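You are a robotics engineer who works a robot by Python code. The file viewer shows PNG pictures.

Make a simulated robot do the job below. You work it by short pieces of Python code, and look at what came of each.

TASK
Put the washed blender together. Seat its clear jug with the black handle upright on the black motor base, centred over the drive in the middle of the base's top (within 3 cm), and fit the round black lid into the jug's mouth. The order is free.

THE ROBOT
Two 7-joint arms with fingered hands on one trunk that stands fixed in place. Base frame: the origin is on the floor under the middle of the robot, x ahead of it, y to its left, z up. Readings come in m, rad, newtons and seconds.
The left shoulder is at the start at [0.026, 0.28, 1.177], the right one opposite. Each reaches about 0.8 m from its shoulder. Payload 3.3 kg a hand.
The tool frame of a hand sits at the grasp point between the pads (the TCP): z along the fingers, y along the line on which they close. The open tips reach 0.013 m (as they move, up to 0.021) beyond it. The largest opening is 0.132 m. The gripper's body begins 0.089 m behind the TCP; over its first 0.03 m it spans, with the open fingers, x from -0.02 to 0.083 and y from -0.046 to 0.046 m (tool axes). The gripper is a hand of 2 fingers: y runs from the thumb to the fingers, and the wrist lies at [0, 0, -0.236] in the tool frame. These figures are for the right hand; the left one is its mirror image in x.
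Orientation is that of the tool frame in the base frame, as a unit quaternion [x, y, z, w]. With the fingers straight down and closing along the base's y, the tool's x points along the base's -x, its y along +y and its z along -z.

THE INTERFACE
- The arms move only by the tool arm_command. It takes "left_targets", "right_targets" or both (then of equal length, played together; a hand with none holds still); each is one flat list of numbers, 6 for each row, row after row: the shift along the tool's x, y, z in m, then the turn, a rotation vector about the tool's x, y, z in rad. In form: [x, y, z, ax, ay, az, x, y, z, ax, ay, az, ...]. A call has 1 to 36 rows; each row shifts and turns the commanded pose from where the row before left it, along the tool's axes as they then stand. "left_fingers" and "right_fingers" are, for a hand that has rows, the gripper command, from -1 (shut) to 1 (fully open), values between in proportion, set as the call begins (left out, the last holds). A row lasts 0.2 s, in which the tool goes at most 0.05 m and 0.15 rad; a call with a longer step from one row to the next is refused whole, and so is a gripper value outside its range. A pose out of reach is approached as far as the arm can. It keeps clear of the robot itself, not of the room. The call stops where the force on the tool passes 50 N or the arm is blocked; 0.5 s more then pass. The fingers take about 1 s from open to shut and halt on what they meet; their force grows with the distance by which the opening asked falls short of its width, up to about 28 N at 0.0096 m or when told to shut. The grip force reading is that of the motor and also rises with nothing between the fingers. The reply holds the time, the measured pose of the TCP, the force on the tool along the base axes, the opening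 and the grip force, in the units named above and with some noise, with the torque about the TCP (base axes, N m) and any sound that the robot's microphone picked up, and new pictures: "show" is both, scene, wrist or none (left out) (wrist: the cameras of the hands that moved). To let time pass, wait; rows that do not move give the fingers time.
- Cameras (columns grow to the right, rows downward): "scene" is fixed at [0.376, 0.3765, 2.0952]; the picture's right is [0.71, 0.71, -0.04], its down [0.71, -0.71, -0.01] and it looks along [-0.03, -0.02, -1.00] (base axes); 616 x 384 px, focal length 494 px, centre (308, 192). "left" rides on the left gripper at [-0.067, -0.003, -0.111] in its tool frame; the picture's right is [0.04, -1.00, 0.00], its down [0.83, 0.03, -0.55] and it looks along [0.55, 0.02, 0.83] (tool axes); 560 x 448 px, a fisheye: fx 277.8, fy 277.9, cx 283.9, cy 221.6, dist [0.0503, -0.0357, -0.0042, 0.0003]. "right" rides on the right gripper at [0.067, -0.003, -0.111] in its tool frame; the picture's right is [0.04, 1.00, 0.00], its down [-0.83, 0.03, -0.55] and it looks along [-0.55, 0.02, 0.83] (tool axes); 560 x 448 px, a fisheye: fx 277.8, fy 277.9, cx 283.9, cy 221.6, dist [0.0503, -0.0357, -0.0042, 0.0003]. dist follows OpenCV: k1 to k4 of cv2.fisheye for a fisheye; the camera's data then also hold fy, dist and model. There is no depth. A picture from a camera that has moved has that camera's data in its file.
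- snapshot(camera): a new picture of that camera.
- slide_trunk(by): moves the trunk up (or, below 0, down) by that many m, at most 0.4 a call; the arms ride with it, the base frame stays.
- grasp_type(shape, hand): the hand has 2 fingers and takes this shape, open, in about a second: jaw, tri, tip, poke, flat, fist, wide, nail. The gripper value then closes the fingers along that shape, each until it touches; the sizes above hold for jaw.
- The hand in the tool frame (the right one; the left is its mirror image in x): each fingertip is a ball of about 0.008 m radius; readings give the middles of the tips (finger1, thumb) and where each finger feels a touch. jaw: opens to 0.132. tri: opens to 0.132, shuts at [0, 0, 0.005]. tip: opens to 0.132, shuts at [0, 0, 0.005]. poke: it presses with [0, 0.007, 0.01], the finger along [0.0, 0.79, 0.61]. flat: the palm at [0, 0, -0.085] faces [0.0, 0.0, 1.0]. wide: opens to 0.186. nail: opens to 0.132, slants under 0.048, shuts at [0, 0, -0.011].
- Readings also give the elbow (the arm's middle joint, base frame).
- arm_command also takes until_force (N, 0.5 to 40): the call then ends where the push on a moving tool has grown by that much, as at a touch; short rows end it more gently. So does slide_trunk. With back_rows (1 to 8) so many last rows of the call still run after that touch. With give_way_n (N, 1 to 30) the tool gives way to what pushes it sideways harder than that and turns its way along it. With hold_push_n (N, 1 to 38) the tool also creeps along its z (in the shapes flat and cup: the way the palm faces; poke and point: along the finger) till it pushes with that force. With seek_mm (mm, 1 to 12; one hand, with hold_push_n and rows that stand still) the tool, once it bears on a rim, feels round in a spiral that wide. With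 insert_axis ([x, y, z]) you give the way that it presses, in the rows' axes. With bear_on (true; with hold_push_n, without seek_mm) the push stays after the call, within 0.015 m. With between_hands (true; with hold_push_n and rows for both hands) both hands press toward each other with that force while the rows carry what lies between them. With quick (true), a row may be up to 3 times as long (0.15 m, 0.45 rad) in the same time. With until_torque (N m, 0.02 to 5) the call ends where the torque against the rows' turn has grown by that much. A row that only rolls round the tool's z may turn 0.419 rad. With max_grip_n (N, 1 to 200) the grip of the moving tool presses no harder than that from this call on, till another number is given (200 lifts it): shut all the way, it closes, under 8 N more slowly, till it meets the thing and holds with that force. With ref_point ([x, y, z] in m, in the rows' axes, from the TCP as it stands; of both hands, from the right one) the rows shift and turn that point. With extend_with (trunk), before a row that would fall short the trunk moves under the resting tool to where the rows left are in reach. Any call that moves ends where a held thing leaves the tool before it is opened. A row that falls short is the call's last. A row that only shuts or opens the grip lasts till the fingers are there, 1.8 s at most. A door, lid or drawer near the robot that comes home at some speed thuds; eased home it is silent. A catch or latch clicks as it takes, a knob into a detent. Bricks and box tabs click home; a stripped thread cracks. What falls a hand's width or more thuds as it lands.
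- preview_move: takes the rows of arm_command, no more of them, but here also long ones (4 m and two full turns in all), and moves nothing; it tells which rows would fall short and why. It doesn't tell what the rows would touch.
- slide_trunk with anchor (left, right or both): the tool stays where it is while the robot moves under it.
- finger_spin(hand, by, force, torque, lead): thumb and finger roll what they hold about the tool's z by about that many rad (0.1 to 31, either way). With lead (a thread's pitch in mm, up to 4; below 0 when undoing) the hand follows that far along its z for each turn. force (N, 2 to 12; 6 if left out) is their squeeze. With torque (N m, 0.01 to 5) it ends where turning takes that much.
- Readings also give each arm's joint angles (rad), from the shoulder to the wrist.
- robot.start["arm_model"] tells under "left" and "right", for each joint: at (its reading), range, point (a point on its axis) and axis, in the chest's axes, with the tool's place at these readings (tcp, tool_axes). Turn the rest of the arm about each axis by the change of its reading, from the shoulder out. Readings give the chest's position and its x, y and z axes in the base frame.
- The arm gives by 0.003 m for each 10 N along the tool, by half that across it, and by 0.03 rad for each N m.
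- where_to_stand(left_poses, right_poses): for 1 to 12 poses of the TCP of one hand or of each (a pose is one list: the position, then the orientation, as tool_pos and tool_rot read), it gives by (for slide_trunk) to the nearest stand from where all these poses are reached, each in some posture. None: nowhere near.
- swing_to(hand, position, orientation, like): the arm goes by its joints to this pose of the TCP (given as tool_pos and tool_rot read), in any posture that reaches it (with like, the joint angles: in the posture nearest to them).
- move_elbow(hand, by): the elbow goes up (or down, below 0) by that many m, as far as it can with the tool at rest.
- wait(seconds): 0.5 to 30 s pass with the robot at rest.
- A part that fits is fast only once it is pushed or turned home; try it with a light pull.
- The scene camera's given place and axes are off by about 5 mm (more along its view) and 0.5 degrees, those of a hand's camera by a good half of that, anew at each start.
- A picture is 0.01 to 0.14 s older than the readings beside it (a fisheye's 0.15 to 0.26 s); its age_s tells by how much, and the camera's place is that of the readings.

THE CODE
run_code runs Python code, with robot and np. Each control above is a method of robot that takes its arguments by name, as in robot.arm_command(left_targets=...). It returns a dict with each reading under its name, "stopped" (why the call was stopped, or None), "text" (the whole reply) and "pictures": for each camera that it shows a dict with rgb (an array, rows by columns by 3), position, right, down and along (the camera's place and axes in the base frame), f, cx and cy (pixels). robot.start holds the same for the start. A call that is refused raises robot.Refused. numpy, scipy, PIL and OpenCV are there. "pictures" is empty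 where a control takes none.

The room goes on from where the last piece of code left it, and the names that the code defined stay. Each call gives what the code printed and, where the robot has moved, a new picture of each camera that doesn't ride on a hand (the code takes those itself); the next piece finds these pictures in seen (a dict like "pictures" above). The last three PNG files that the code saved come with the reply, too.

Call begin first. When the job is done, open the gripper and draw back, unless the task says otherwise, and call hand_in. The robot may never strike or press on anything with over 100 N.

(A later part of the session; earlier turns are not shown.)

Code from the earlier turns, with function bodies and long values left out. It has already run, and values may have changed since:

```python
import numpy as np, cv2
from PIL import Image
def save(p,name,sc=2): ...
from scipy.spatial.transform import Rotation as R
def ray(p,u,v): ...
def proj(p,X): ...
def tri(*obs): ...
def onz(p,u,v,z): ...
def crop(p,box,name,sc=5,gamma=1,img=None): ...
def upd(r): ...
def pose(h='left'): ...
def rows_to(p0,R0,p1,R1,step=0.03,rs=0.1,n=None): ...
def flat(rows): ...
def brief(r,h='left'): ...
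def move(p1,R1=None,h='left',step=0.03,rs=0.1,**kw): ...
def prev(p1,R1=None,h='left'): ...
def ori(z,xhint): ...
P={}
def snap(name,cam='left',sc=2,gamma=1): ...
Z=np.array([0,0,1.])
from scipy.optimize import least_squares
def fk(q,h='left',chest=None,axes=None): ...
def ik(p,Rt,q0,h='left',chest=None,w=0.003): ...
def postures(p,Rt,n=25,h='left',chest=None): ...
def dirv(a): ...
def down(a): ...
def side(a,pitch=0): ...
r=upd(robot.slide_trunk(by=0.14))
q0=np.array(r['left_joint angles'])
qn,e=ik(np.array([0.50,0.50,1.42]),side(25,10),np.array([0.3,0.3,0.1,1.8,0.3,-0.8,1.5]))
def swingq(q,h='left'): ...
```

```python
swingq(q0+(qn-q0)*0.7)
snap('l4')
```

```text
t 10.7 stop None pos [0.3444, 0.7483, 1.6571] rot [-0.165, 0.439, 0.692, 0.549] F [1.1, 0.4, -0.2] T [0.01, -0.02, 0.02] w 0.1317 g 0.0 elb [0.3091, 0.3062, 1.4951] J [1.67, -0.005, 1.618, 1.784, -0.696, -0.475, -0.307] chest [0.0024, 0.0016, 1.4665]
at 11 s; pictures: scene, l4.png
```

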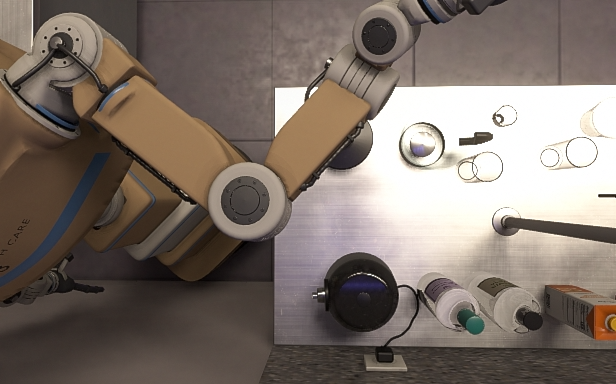

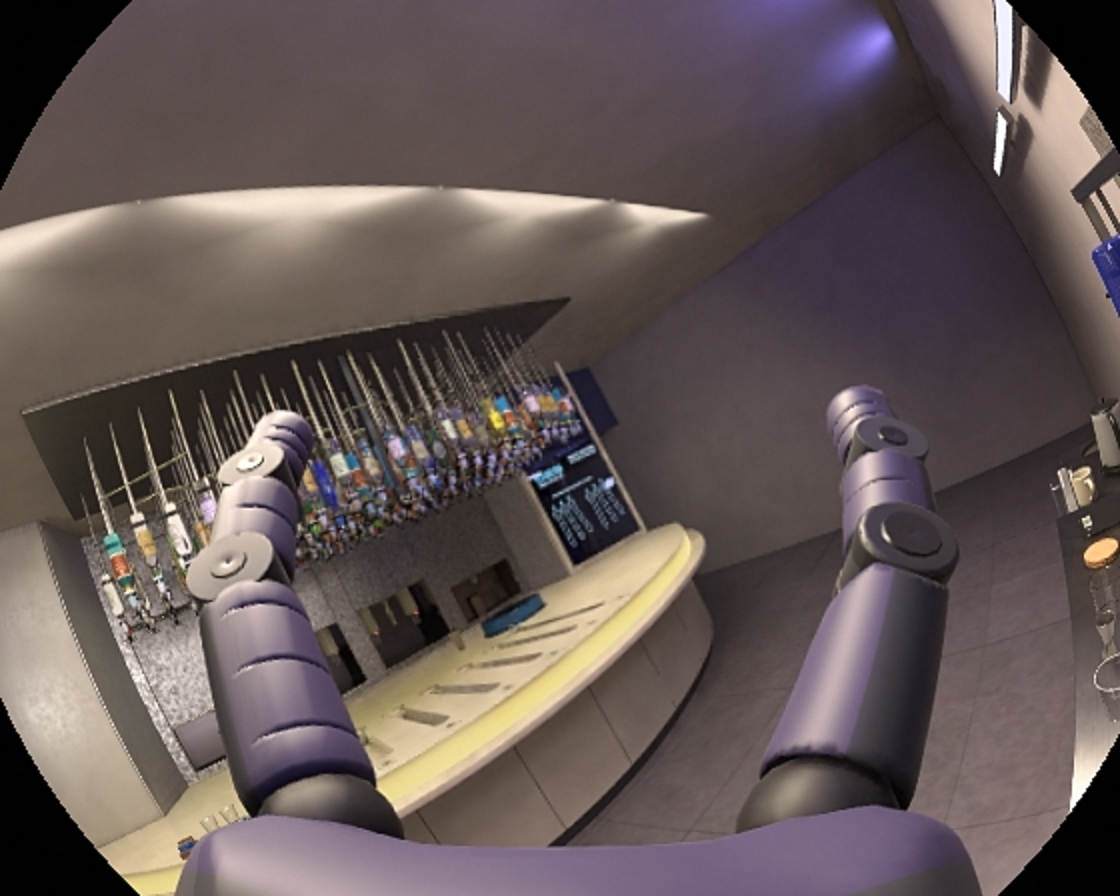

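```python
r=upd(robot.move_elbow(hand='left',by=-0.3)); brief(r); print(r['text'][:300])
prev([0.42,0.60,1.42],side(30,15))
```

```text
t 12.9 stop None pos [0.3453, 0.7507, 1.6567] rot [-0.165, 0.438, 0.693, 0.548] F [-0.2, -0.3, 0.1] T [0.01, 0.02, 0.0] w 0.1317 g 0.1 elb [0.224, 0.4189, 1.3049] J [0.82, 0.435, 0.63, 1.806, 0.328, -0.374, 0.421] chest [0.0019, 0.0025, 1.4663]
clock: 12.9
left_tool_pos: [0.3453, 0.7507, 1.6567]
left_tool_rot: [-0.165, 0.438, 0.693, 0.548]
left_force: [-0.2, -0.3, 0.1]
left_ft_torque: [0.01, 0.02, 0.0]
left_gripper_width: 0.1317
left_grip_force: 0.1
left_shape: jaw
left_fingertips: [[-0.0005, 0.0737, 0.0057], [0.0004, -0.075, 0.0047]]
left
every row is in reach
left fingertips at the last pose, as now bent (base frame): [[0.386, 0.666, 1.419], [0.461, 0.537, 1.419]]
at 13 s; pictures: scene
```

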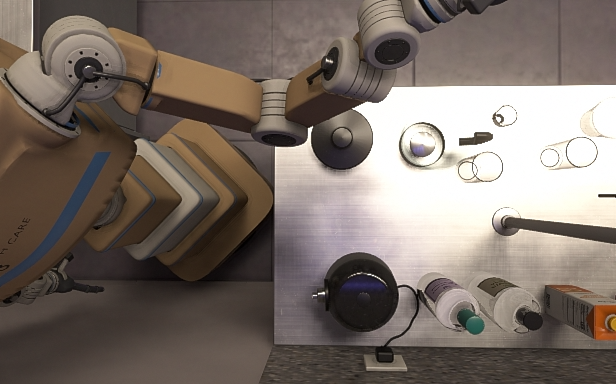

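```python
P['s1']=seen['scene']
move([0.42,0.60,1.42],side(30,15),step=0.04,rs=0.13)
snap('l5')
move([0.40,0.58,1.28],side(30,15))
snap('l6')
```

```text
t 15.8 stop None pos [0.4197, 0.6, 1.4211] rot [-0.203, 0.767, 0.158, 0.588] F [0.6, 0.1, 0.2] T [0.03, -0.02, -0.01] w 0.1317 g 0.0 elb [0.2616, 0.3271, 1.6294] J [2.169, 0.063, 1.716, 2.244, 1.471, -0.906, -1.988] chest [0.0019, 0.0002, 1.4667]
t 17.9 stop None pos [0.406, 0.5835, 1.3087] rot [-0.208, 0.767, 0.156, 0.586] F [0.4, 0.9, 0.3] T [0.0, 0.01, -0.01] w 0.1317 g 0.1 elb [0.1751, 0.4985, 1.5863] J [2.337, 0.777, 2.398, 2.272, 1.471, -1.068, -3.021] chest [0.0006, 0.0018, 1.4672]
   >> left hand out of reach, approached as far as the arm can: row 5 (row 5: joint 5, 7 at its end (1 is at the shoulder); short by 0.03 m and 0.0 rad)
at 18 s; pictures: scene, l5.png, l6.png
```

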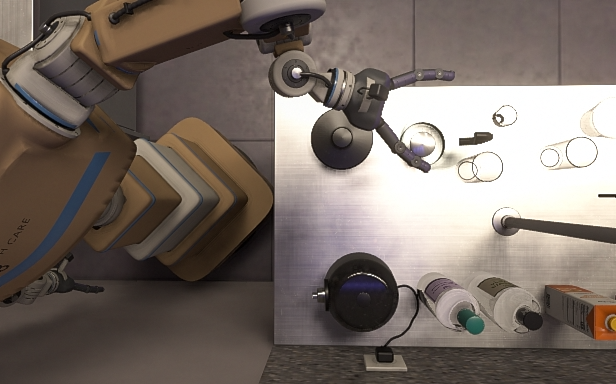

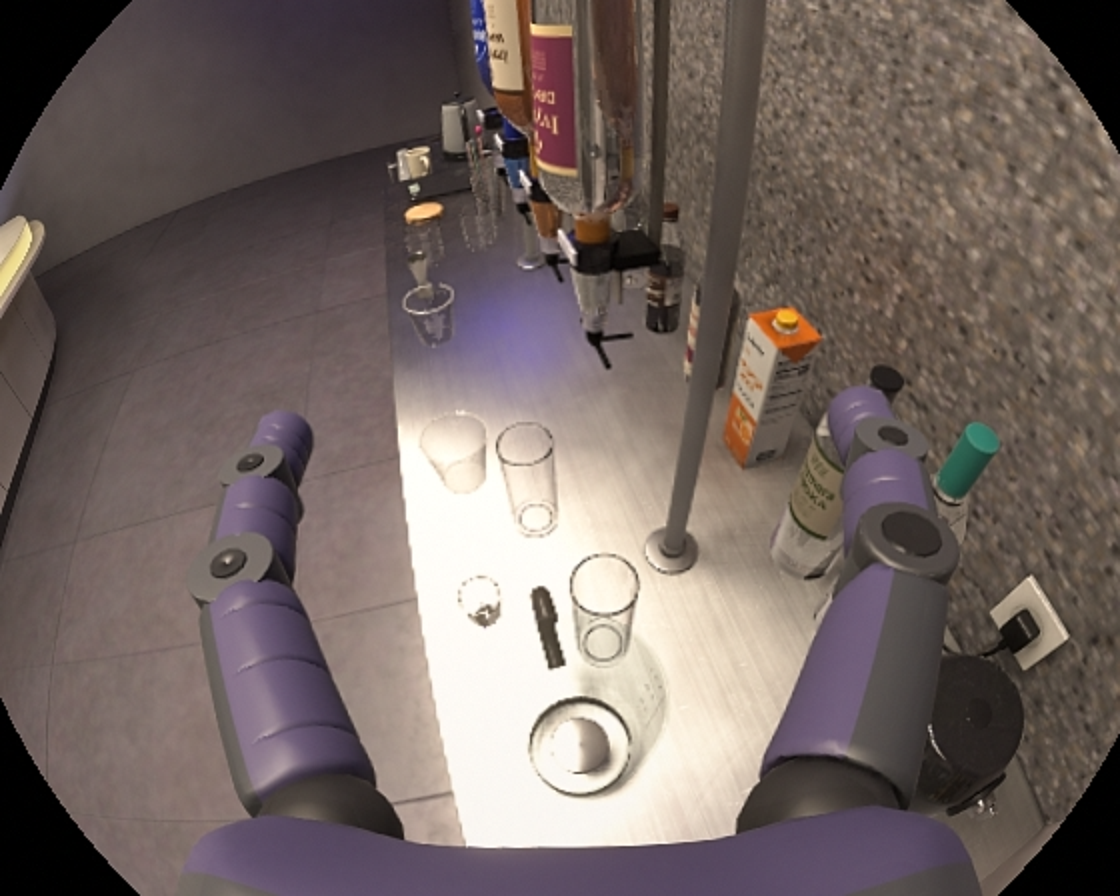

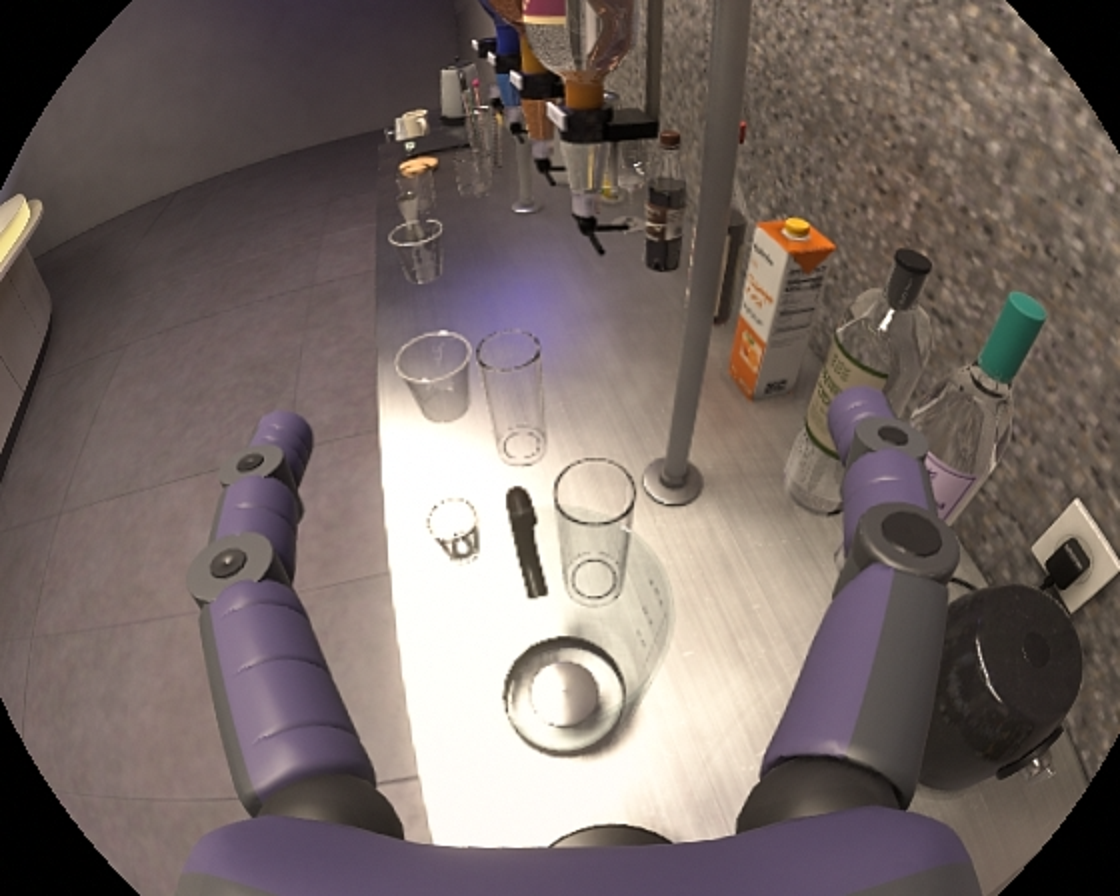

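```python
crop(P['l6'],(200,220,360,400),'a.png',6,3)
crop(P['l6'],(440,240,560,410),'b.png',6,0.55)
crop(P['l0'],(30,20,230,180),'c.png',6,0.8)
```

```text
at 18 s; pictures: a.png, b.png, c.png
```

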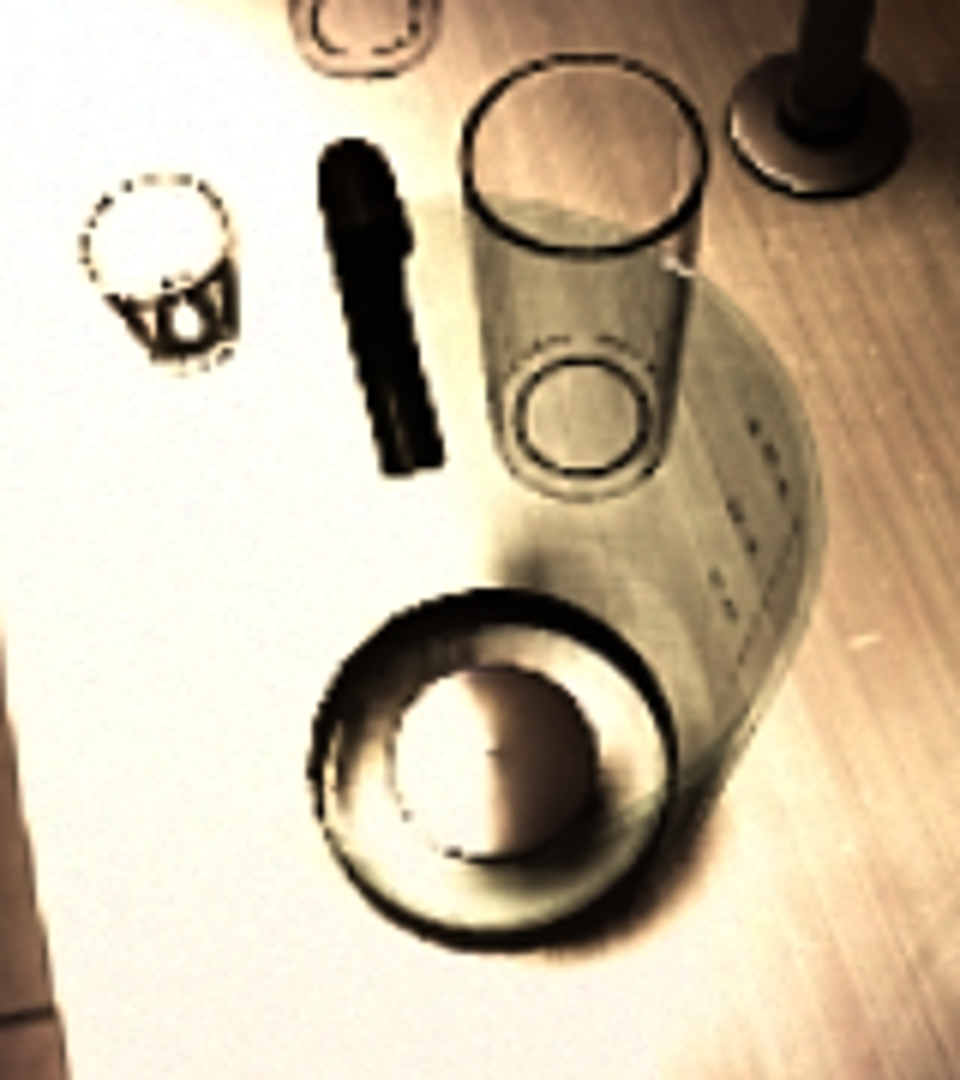

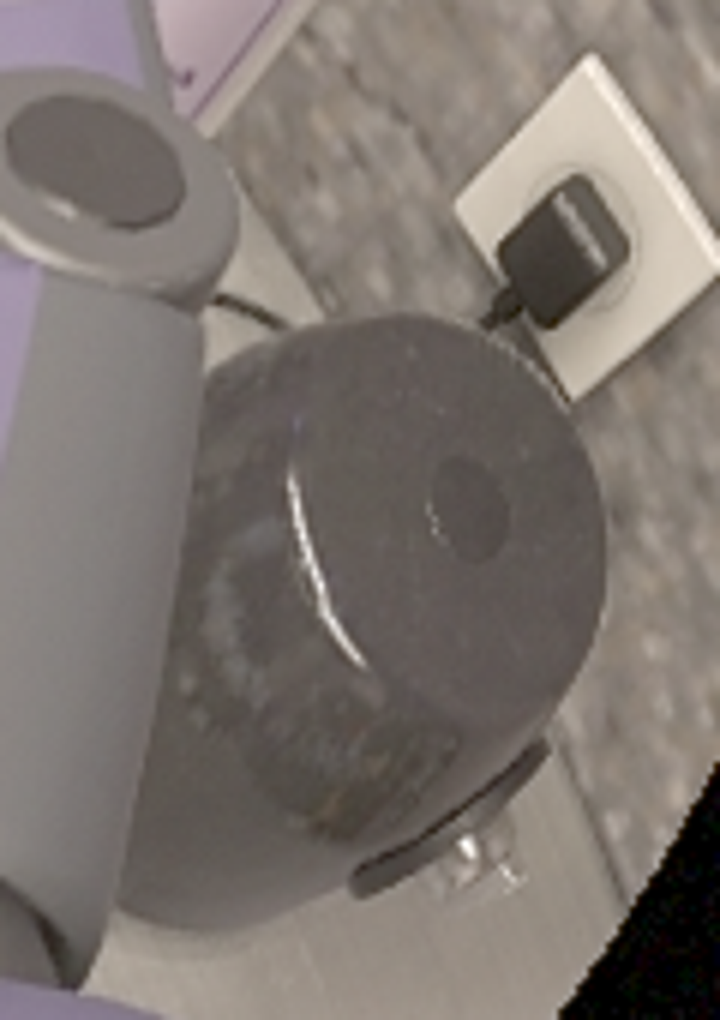

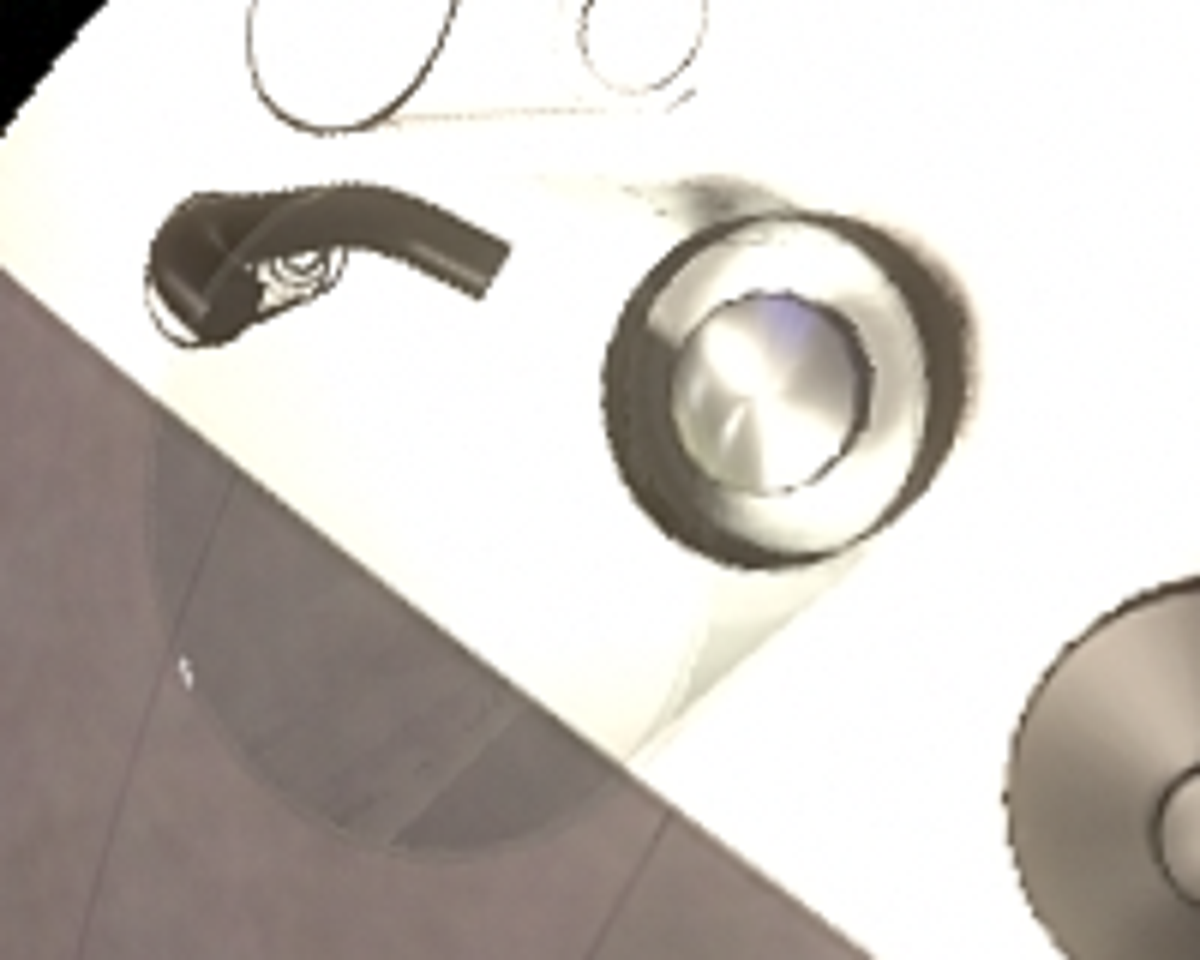

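```python
prev([0.42,0.52,1.30],side(20,60))
prev([0.45,0.50,1.30],side(70,60))
prev([0.45,0.50,1.28],down(200))
prev([0.45,0.50,1.28],down(160))
prev([0.50,0.40,1.30],side(-10,50))
```

```text
every row is in reach
left fingertips at the last pose, as now bent (base frame): [[0.395, 0.592, 1.295], [0.446, 0.452, 1.295]]
left hand would fall short: row 1, 2 (row 1: the arm can't take that pose from this posture; short by 0.004 m and 0.035 rad; another posture of the arm reaches the last pose; with extend_with the robot looks for a place from which the rows are in reach)
left fingertips at the last pose, as now bent (base frame): [[0.38, 0.529, 1.295], [0.52, 0.478, 1.294]]
every row is in reach
left fingertips at the last pose, as now bent (base frame): [[0.423, 0.571, 1.274], [0.474, 0.431, 1.274]]
every row is in reach
left fingertips at the last pose, as now bent (base frame): [[0.473, 0.571, 1.274], [0.423, 0.431, 1.274]]
every row is in reach
left fingertips at the last pose, as now bent (base frame): [[0.514, 0.473, 1.295], [0.488, 0.327, 1.295]]
at 18 s; pictures: scene
```

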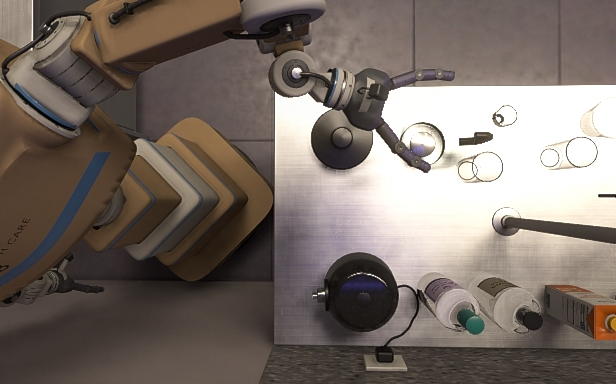

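```python
move([0.42,0.52,1.30],side(20,60),step=0.03,rs=0.1)
snap('l7')
move([0.47,0.36,1.25],side(-20,40),step=0.03,rs=0.1)
snap('l8')
```

```text
t 21.2 stop None pos [0.4171, 0.5203, 1.3009] rot [-0.166, 0.952, 0.047, 0.254] F [-0.4, -0.1, -0.7] T [0.04, 0.0, -0.01] w 0.1317 g 0.0 elb [0.22, 0.3042, 1.6782] J [2.426, 0.005, 2.162, 1.983, 0.731, 0.051, -1.63] chest [0.0014, 0.0014, 1.4668]
t 23.8 stop None pos [0.4723, 0.3598, 1.2487] rot [0.156, 0.893, -0.072, 0.415] F [0.4, 0.4, -0.4] T [0.01, 0.0, 0.0] w 0.1317 g 0.0 elb [0.265, 0.335, 1.6183] J [2.197, 0.117, 2.367, 2.093, 1.21, -0.401, -2.466] chest [0.0013, 0.0006, 1.4654]
at 24 s; pictures: scene, l7.png, l8.png
```

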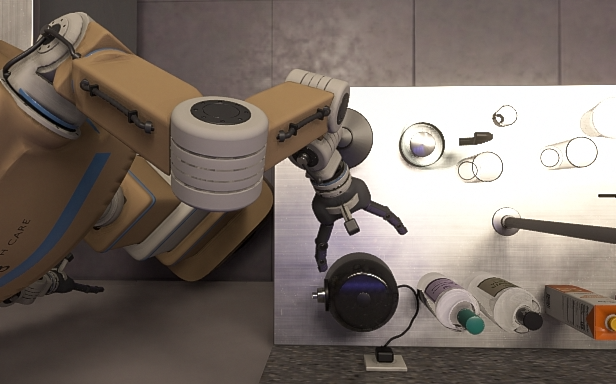

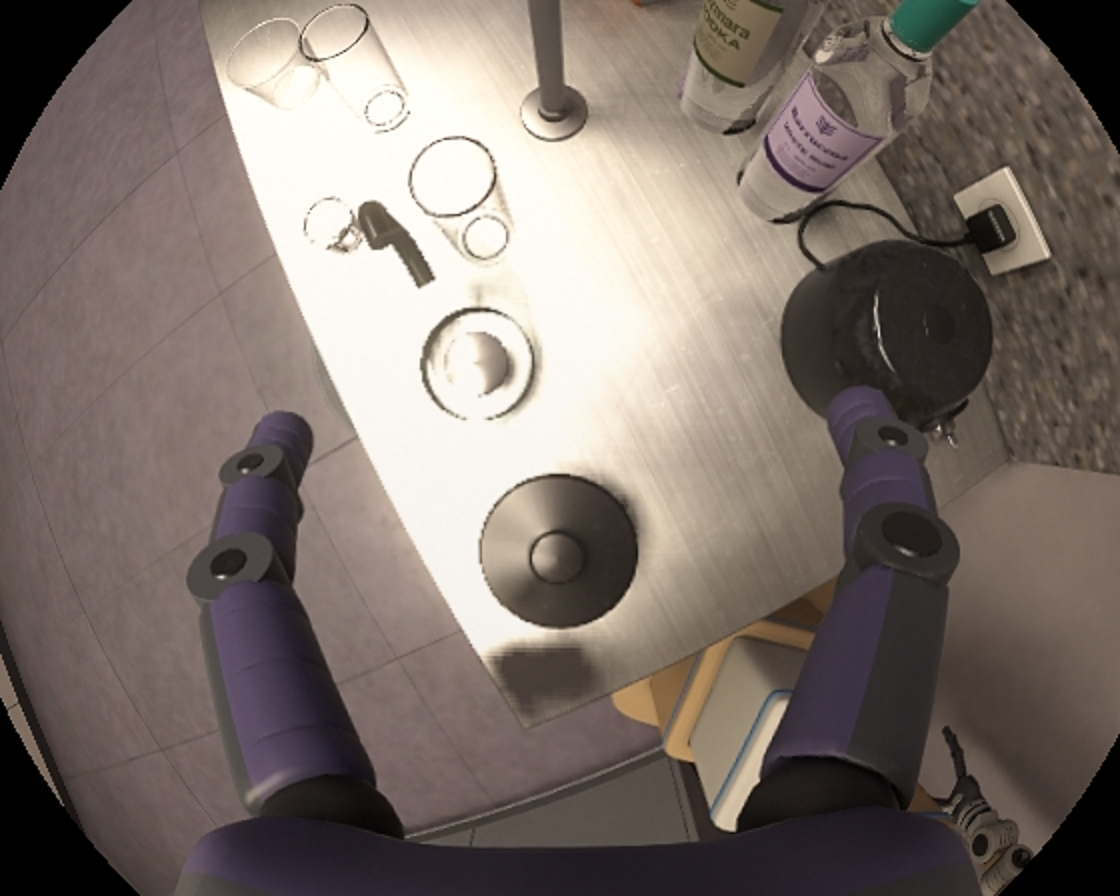

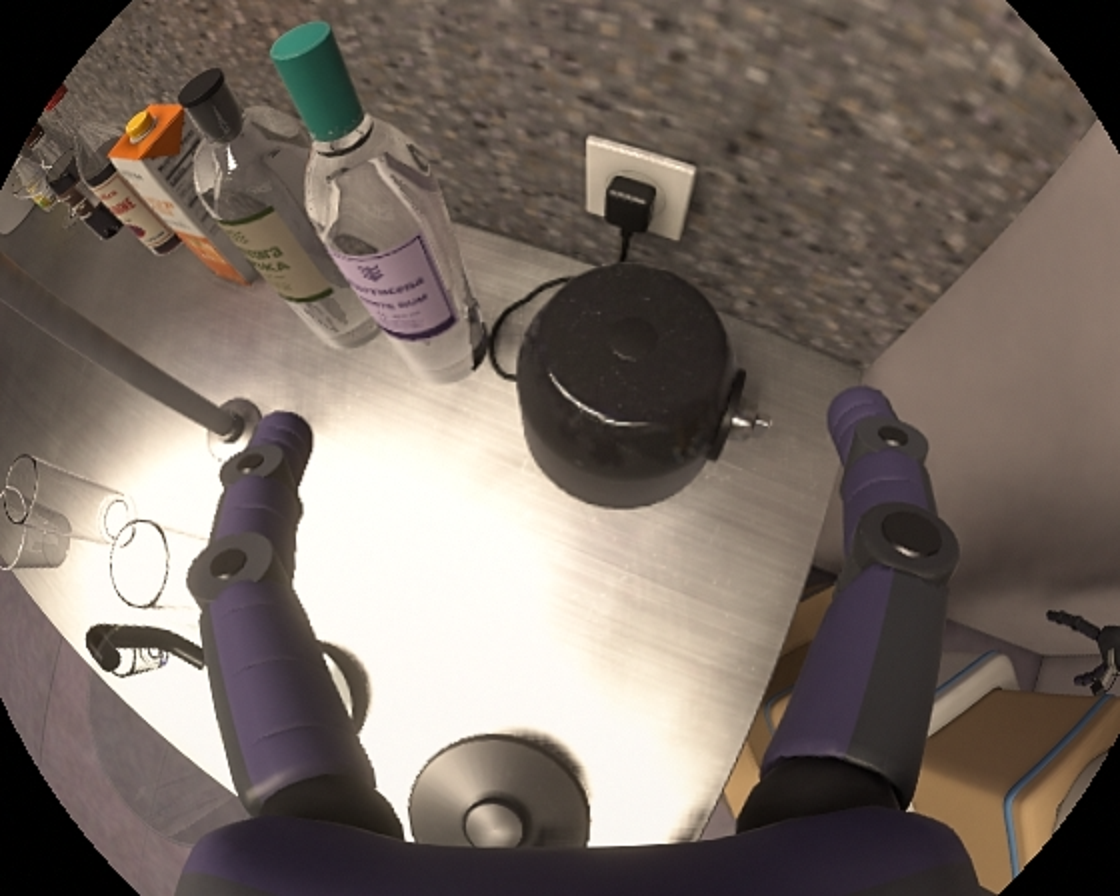

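```python
prev([0.47,0.45,1.22],down(135))
prev([0.47,0.45,1.22],down(150))
prev([0.45,0.45,1.20],down(120))
```

```text
every row is in reach
left fingertips at the last pose, as now bent (base frame): [[0.522, 0.503, 1.214], [0.416, 0.398, 1.214]]
every row is in reach
left fingertips at the last pose, as now bent (base frame): [[0.506, 0.515, 1.214], [0.432, 0.386, 1.215]]
every row is in reach
left fingertips at the last pose, as now bent (base frame): [[0.514, 0.488, 1.195], [0.384, 0.414, 1.195]]
at 24 s; pictures: scene
```

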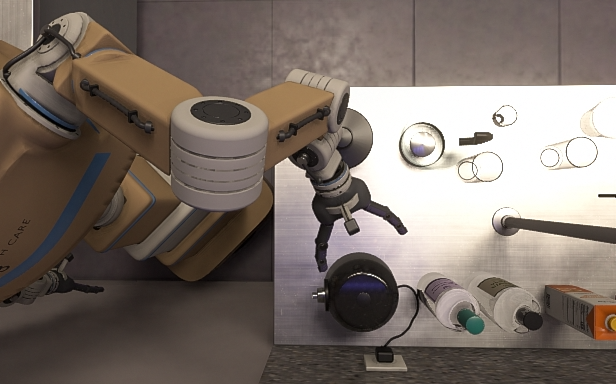

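```python
move([0.45,0.46,1.21],down(125),step=0.03,rs=0.1)
p=snap('l9')
```

```text
t 26.9 stop None pos [0.4494, 0.4607, 1.2091] rot [0.462, 0.887, -0.004, 0.003] F [0.7, -0.4, -0.2] T [-0.03, 0.01, 0.01] w 0.1317 g 0.1 elb [0.2935, 0.3203, 1.5594] J [1.951, 0.056, 2.128, 1.211, 1.161, 0.546, -2.232] chest [0.0028, -0.0006, 1.4666]
at 27 s; pictures: scene, l9.png
```

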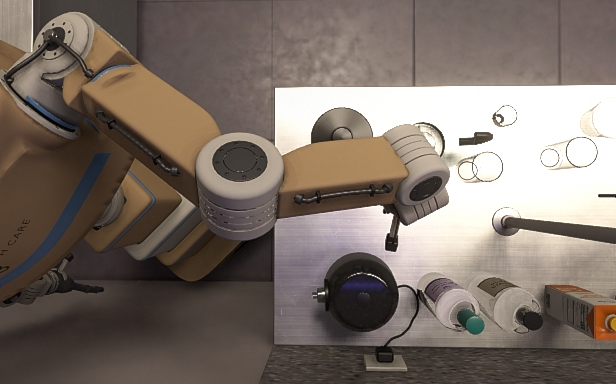

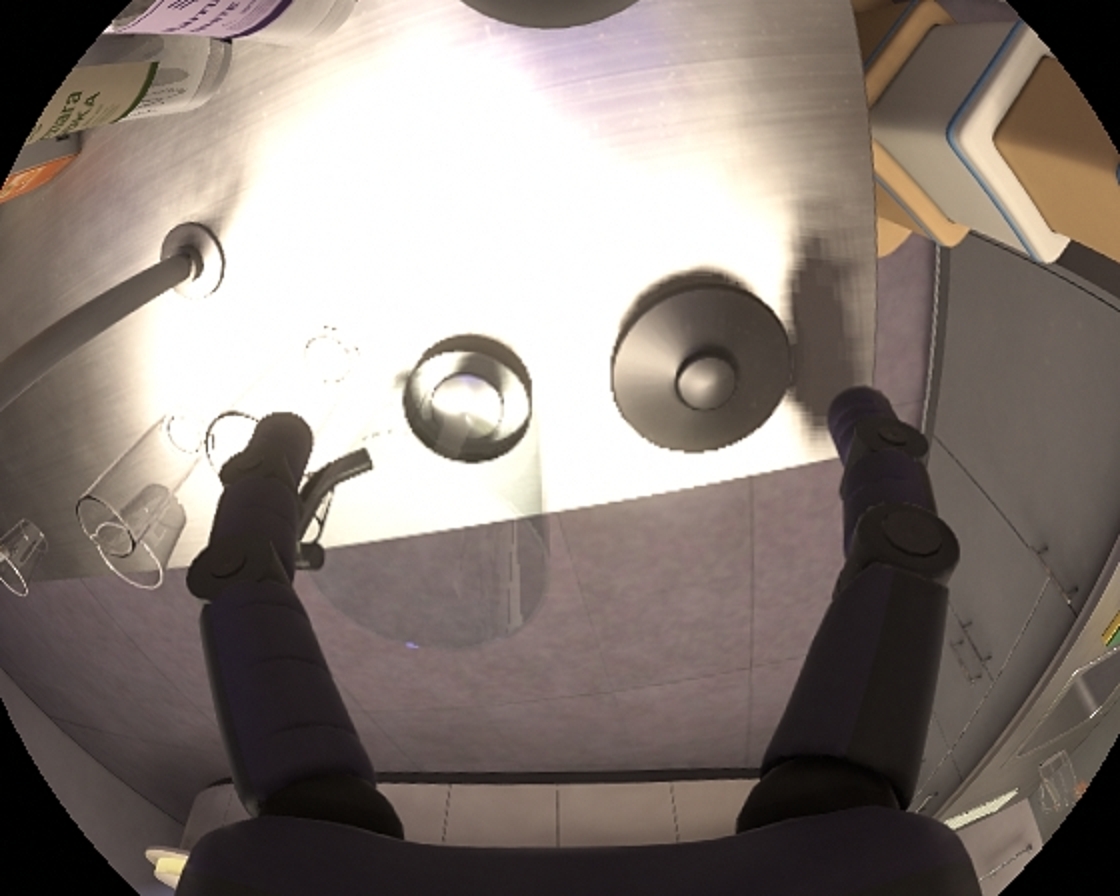

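```python
OB={
'c1':{'s0':(550,175),'l0':(524,482),'l1':(531,412),'l2':(536,369),'l7':(527,729)},
'drive':{'s0':(727.7,595.5),'l2':(686,13),'l6':(1036.5,650),'l7':(937,323),'l8':(634,339)},
'sockA':{'l5':(1031,576),'l6':(1076,499),'l7':(1007,168),'l8':(587,138),'s0':(814,742)},
'sockB':{'l5':(1069,638),'l7':(1050,258),'l8':(696,167),'s0':(733,741)},
'green':{'s0':(951,652),'l5':(982,439),'l6':(1026,307),'l8':(301,42)},
'black':{'s0':(1068,642),'l5':(886,376),'l6':(912,261),'l8':(200,88)},
'pole':{'s0':(1012,442),'l5':(671,551),'l6':(673,482),'l7':(553,113),'l9':(192,261)},
'hlow':{'s0':(918.5,284),'l0':(225,130),'l1':(302,120),'l2':(351,115),'l5':(556,666),'l6':(537,596),'l7':(427,283),'l9':(368,460)},
'lid':{'s0':(684,277),'l0':(477,309),'l1':(495,266),'l2':(507,240),'l7':(559,551),'l9':(702,370)},
'glass':{'s0':(1949/2,667/2),'l1':(277,48),'l2':(335,57),'l5':(604,585),'l6':(595,492),'l7':(453,177),'l8':(139,563)},
'jugc':{'s0':(845,289),'l0':(316,171),'l1':(372,154),'l5':(580,744),'l6':(565,694),'l7':(476,363),'l9':(467,405)},
}
def corr(p,c):
    M=np.stack([p['right'],p['down'],p['along']],1)
    M2=M@R.from_rotvec(c[:3]).as_matrix(); q=dict(p)
    q['right'],q['down'],q['along']=M2.T; q['position']=p['position']+M@c[3:6]; return q
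names=list(OB)
X0=np.array([tri(*[(P[k],u/2,v/2) for k,(u,v) in OB[n].items() if k[0]=='l'])[0] for n in names])
def res(x):
    cl,cs=x[:6],x[6:12];X=x[12:].reshape(-1,3);o=[]
    for n,Xi in zip(names,X):
        for k,(u,v) in OB[n].items():
            o+=list((proj(corr(P[k],cl if k[0]=='l' else cs),Xi)[0]-[u/2,v/2])/0.8)
    return np.r_[o,cl[:3]/0.005,cl[3:]/0.003,cs[:3]/0.009,cs[3:]/[0.005,0.005,0.012]]
s=least_squares(res,np.r_[np.zeros(12),X0.ravel()],loss='soft_l1')
CL,CS=s.x[:6],s.x[6:12]; print(CL.round(4),CS.round(4))
for n,Xi in zip(names,s.x[12:].reshape(-1,3)):
    print(n,Xi.round(4),{k:tuple((proj(corr(P[k],CL if k[0]=='l' else CS),Xi)[0]-[u/2,v/2]).round(1).tolist()) for k,(u,v) in OB[n].items()})
def C(k): return corr(P[k],CL if P[k].get('model')=='fisheye' else CS)
def enh(k,box,name,sc=6,lo=None,hi=None):
    a=P[k]['rgb'].astype(float)[box[1]:box[3],box[0]:box[2]]
    g=(a[...,1]+a[...,2])/2-a[...,0]
    g=cv2.GaussianBlur(g,(0,0),0.8)
    l,h=np.percentile(g,[2,98]); g=np.clip((g-l)/(h-l),0,1)*255
    Image.fromarray(g.astype(np.uint8)).resize((g.shape[1]*sc,g.shape[0]*sc),Image.BICUBIC).save(name)
def stretch(k,box,name,sc=6,lo=90,hi=170):
    a=np.clip((P[k]['rgb'].astype(float)-lo)/(hi-lo),0,1)*255
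    crop(P[k],box,name,sc,img=a)
stretch('l9',(140,160,300,340),'a.png',6,85,160)
enh('l9',(140,160,300,340),'b.png')
stretch('l9',(140,160,300,340),'c.png',6,200,256)
```

```text
[ 0.009   0.0009  0.0047  0.0025 -0.0024  0.0014] [ 0.0064 -0.0008 -0.0027 -0.0023 -0.0021  0.0084]
c1 [0.0966 0.4719 0.9141] {'s0': (-0.2, 0.3), 'l0': (0.2, -0.4), 'l1': (-0.3, 0.4), 'l2': (0.2, -0.9), 'l7': (-0.6, 0.5)}
drive [0.5714 0.2825 1.0646] {'s0': (0.2, 1.0), 'l2': (0.2, 0.7), 'l6': (-1.0, 0.1), 'l7': (1.5, 0.9), 'l8': (-2.1, -0.1)}
sockA [0.7302 0.244  1.0812] {'l5': (-0.2, -0.9), 'l6': (-0.4, 0.7), 'l7': (0.3, -0.4), 'l8': (0.6, -0.2), 's0': (-0.0, -0.5)}
sockB [0.6731 0.1848 1.0805] {'l5': (0.0, -0.7), 'l7': (0.5, -0.6), 'l8': (-0.0, 1.0), 's0': (-0.6, -0.1)}
green [0.6994 0.4004 1.2422] {'s0': (-0.1, -0.3), 'l5': (0.1, -0.8), 'l6': (-0.2, 0.7), 'l8': (0.0, -0.2)}
black [0.7773 0.479  1.2078] {'s0': (-0.1, 0.1), 'l5': (0.2, 0.3), 'l6': (-0.6, 0.2), 'l8': (-0.2, -0.4)}
pole [0.703  0.6324 0.9172] {'s0': (0.2, 0.1), 'l5': (0.6, -0.6), 'l6': (-0.8, 0.2), 'l7': (0.9, -0.2), 'l9': (0.7, 0.4)}
hlow [0.4882 0.6686 0.99  ] {'s0': (0.3, -0.5), 'l0': (-0.8, -0.5), 'l1': (-0.3, 0.5), 'l2': (0.4, 0.7), 'l5': (1.2, -0.1), 'l6': (-0.2, -0.2), 'l7': (0.1, -0.0), 'l9': (0.6, -0.7)}
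lid [0.297  0.4975 0.9272] {'s0': (-0.0, 0.2), 'l0': (-0.6, 0.0), 'l1': (-0.6, 0.2), 'l2': (0.1, 0.1), 'l7': (0.2, 0.5), 'l9': (-0.1, -0.6)}
glass [0.557  0.653  1.0599] {'s0': (-0.0, -0.1), 'l1': (-0.6, 0.3), 'l2': (0.8, -0.1), 'l5': (0.9, -0.3), 'l6': (-0.8, 0.4), 'l7': (0.2, -0.2), 'l8': (0.0, -0.1)}
jugc [0.4387 0.6181 0.938 ] {'s0': (0.1, -0.1), 'l0': (-0.3, -1.3), 'l1': (-0.9, 0.5), 'l5': (0.7, 0.1), 'l6': (-1.2, -0.1), 'l7': (0.9, 0.3), 'l9': (0.4, -0.1)}
at 27 s; pictures: a.png, b.png, c.png
```

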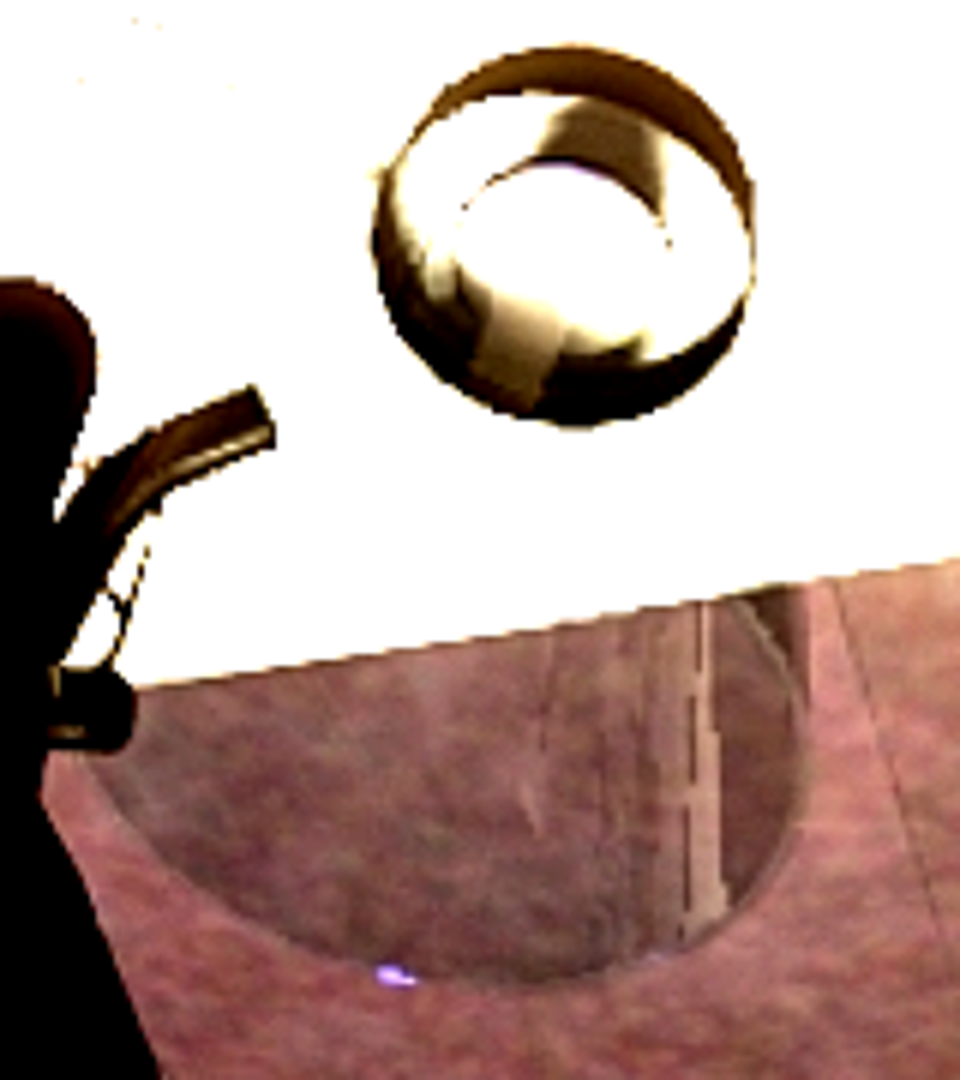

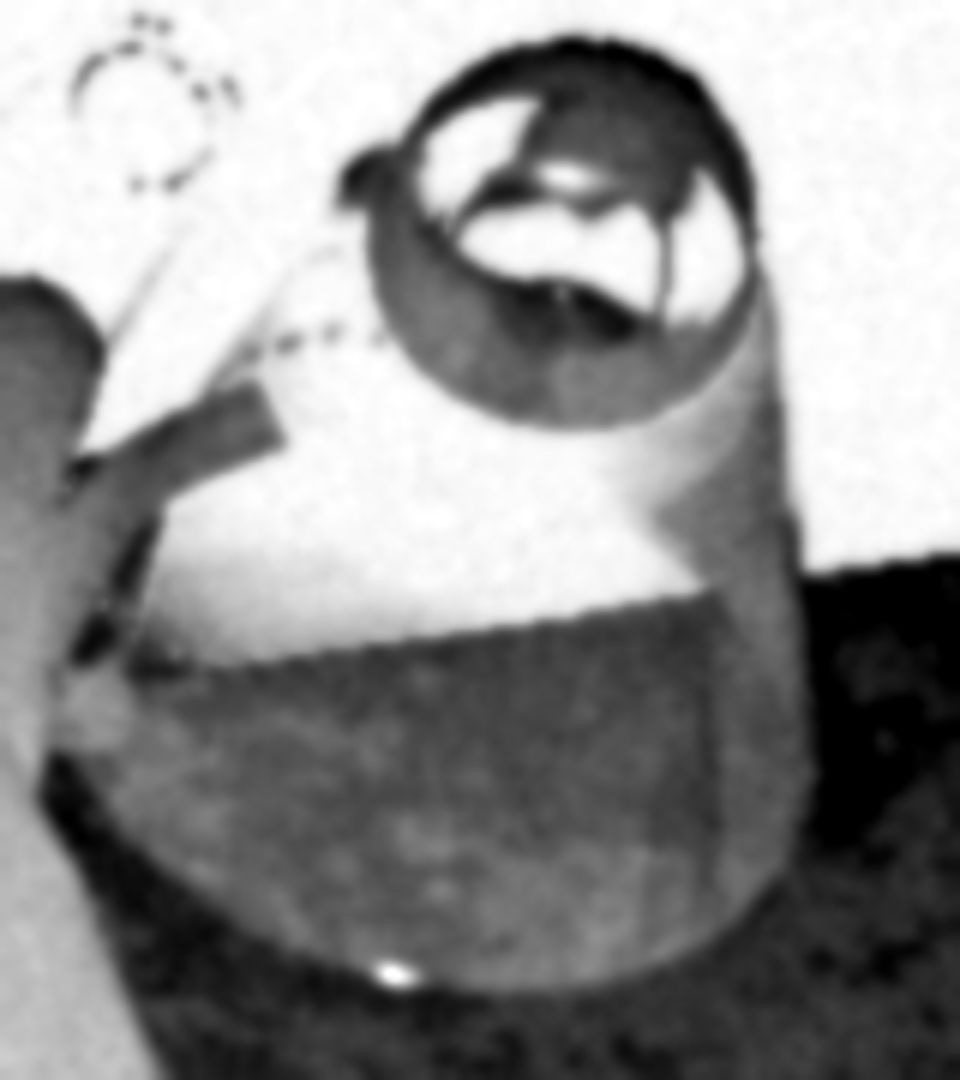

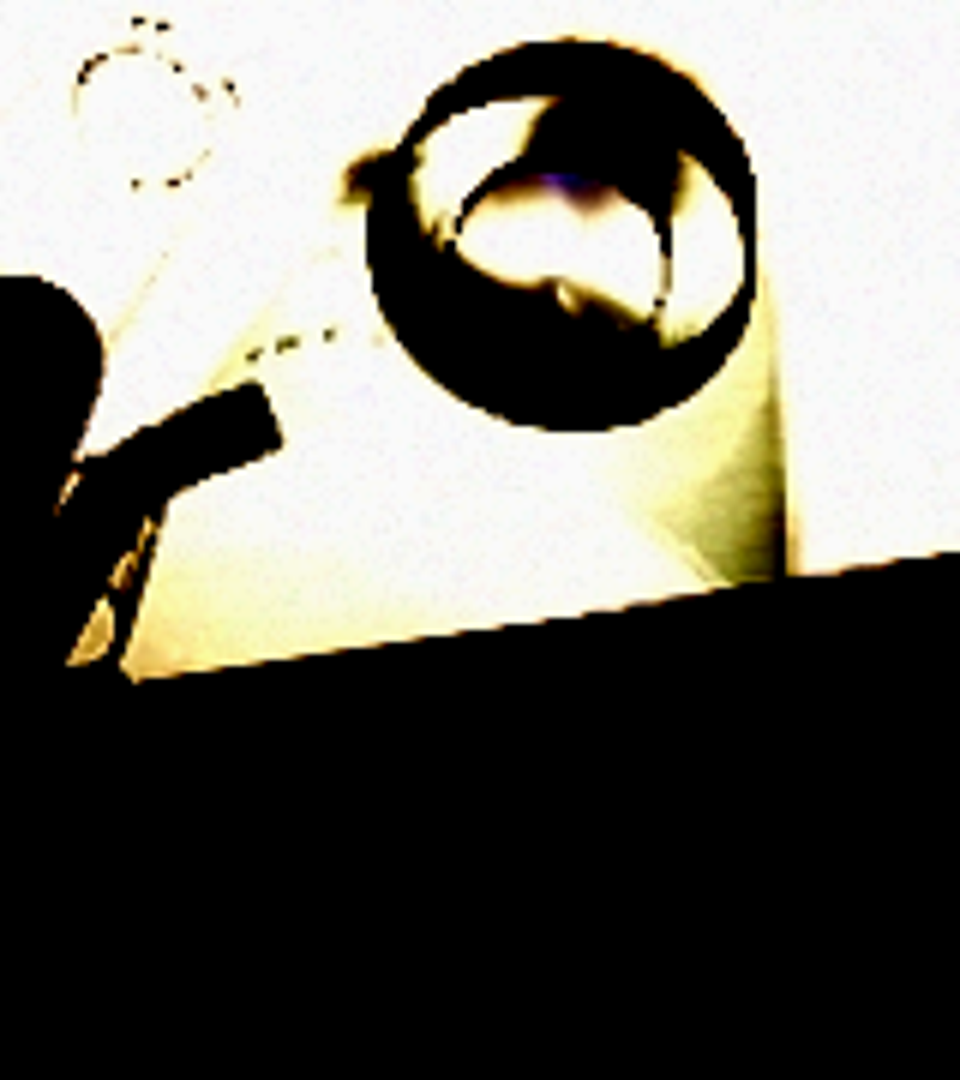

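```python
def px(o,sc,pts): return np.array(pts)/sc+np.array(o)
def circ(c,r,n=360):
    a=np.linspace(0,2*np.pi,n,endpoint=False);return np.array(c)+r*np.stack([np.cos(a),np.sin(a),0*a],1)
def fitc(obs,x0):
    def f(x):
        o=[]
        for k,pts in obs.items():
            p=C(k)
            for u,v in pts:
                X=onz(p,u,v,x[2]); o.append(np.hypot(*(X[:2]-x[:2]))-x[3])
        return np.array(o)
    s=least_squares(f,x0); return s.x.round(4),np.std(s.fun).round(4)
RIM={'l9':px((140,160),6,[(85,765),(150,850),(250,925),(350,965),(450,985),(550,988),(650,962),(730,910),(785,830),(806,740),(790,680),(760,625),(700,560),(650,520)]),
'l0':px((30,20),6,[(148,440),(145,520),(165,640),(230,750),(320,825),(400,855),(480,860),(560,828),(620,785),(705,620)]),
'l6':px((200,220),6,[(420,198),(500,192),(600,215),(700,272),(780,360),(820,470),(822,560),(790,660),(720,750),(640,805)])}
rim,e=fitc(RIM,[0.44,0.62,1.14,0.065]);print('rim',rim,e)
from scipy.ndimage import map_coordinates
def edges(k,c,r,win=4,angs=None,sign=1,mn=12):
    p=C(k);g=p['rgb'].astype(float).mean(2);uv=proj(p,circ(c,r,72));uc=proj(p,c)[0];out=[]
    for i,q in enumerate(uv):
        t=uv[(i+1)%72]-uv[i-1];n=np.array([t[1],-t[0]]);n/=np.linalg.norm(n)
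        if n@(q-uc)<0:n=-n
        s=np.arange(-win,win+.01,.25);pts=q+s[:,None]*n
        val=map_coordinates(g,[pts[:,1]-.5,pts[:,0]-.5],order=1,mode='nearest');d=sign*np.gradient(cv2.GaussianBlur(val[:,None],(0,0),2)[:,0])*4
        j=d.argmax()
        if d[j]>mn and 1<j<len(s)-2: out.append(pts[j])
    return np.array(out)
def fitr(obs,x0):
    def f(x):
        o=[]
        for k,pts in obs.items():
            p=C(k)
            for u,v in pts:
                X=onz(p,u,v,x[2]); o.append(np.hypot(*(X[:2]-x[:2]))-x[3])
        return np.array(o)
    s=least_squares(f,x0,loss='cauchy',f_scale=0.001); return s.x.round(4),np.median(abs(s.fun)).round(4)
lid=np.array([0.297,0.4975,0.927,0.069])
for it in range(2):
    lid,e=fitr({k:edges(k,lid[:3],lid[3],3) for k in ['l0','l1','l2','l7','l9','s1']},lid);print('lid',lid,e)
def ov(k,cs,box,name,sc=5,gamma=1,pts=()):
    p=C(k);a=(255*(p['rgb']/255.)**gamma).astype(np.uint8)
    im=np.array(Image.fromarray(a).crop(box).resize(((box[2]-box[0])*sc,(box[3]-box[1])*sc),Image.BICUBIC))
    for c in cs:
        for q in (proj(p,circ(c[:3],c[3],60))-box[:2])*sc: cv2.circle(im,(int(q[0]),int(q[1])),1,(255,0,0),-1)
    for X in pts:
        q=(proj(p,X)[0]-box[:2])*sc; cv2.drawMarker(im,(int(q[0]),int(q[1])),(0,255,0),cv2.MARKER_CROSS,12,1)
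    Image.fromarray(im).save(name)
ov('l9',[rim,lid,[rim[0],rim[1],0.914,0.048],[rim[0],rim[1],0.944,0.05]],(140,120,410,340),'a.png',4)
ov('l8',[rim,lid,[0.5714,0.2825,1.0646,0.06],[0.5714,0.2825,0.914,0.08]],(30,110,400,440),'b.png',3,0.7)
```

```text
rim [0.4384 0.6169 1.1193 0.0683] 0.0011
lid [0.2964 0.4977 0.9286 0.073 ] 0.0004
lid [0.2971 0.4972 0.9352 0.0729] 0.0008
at 27 s; pictures: a.png, b.png
```

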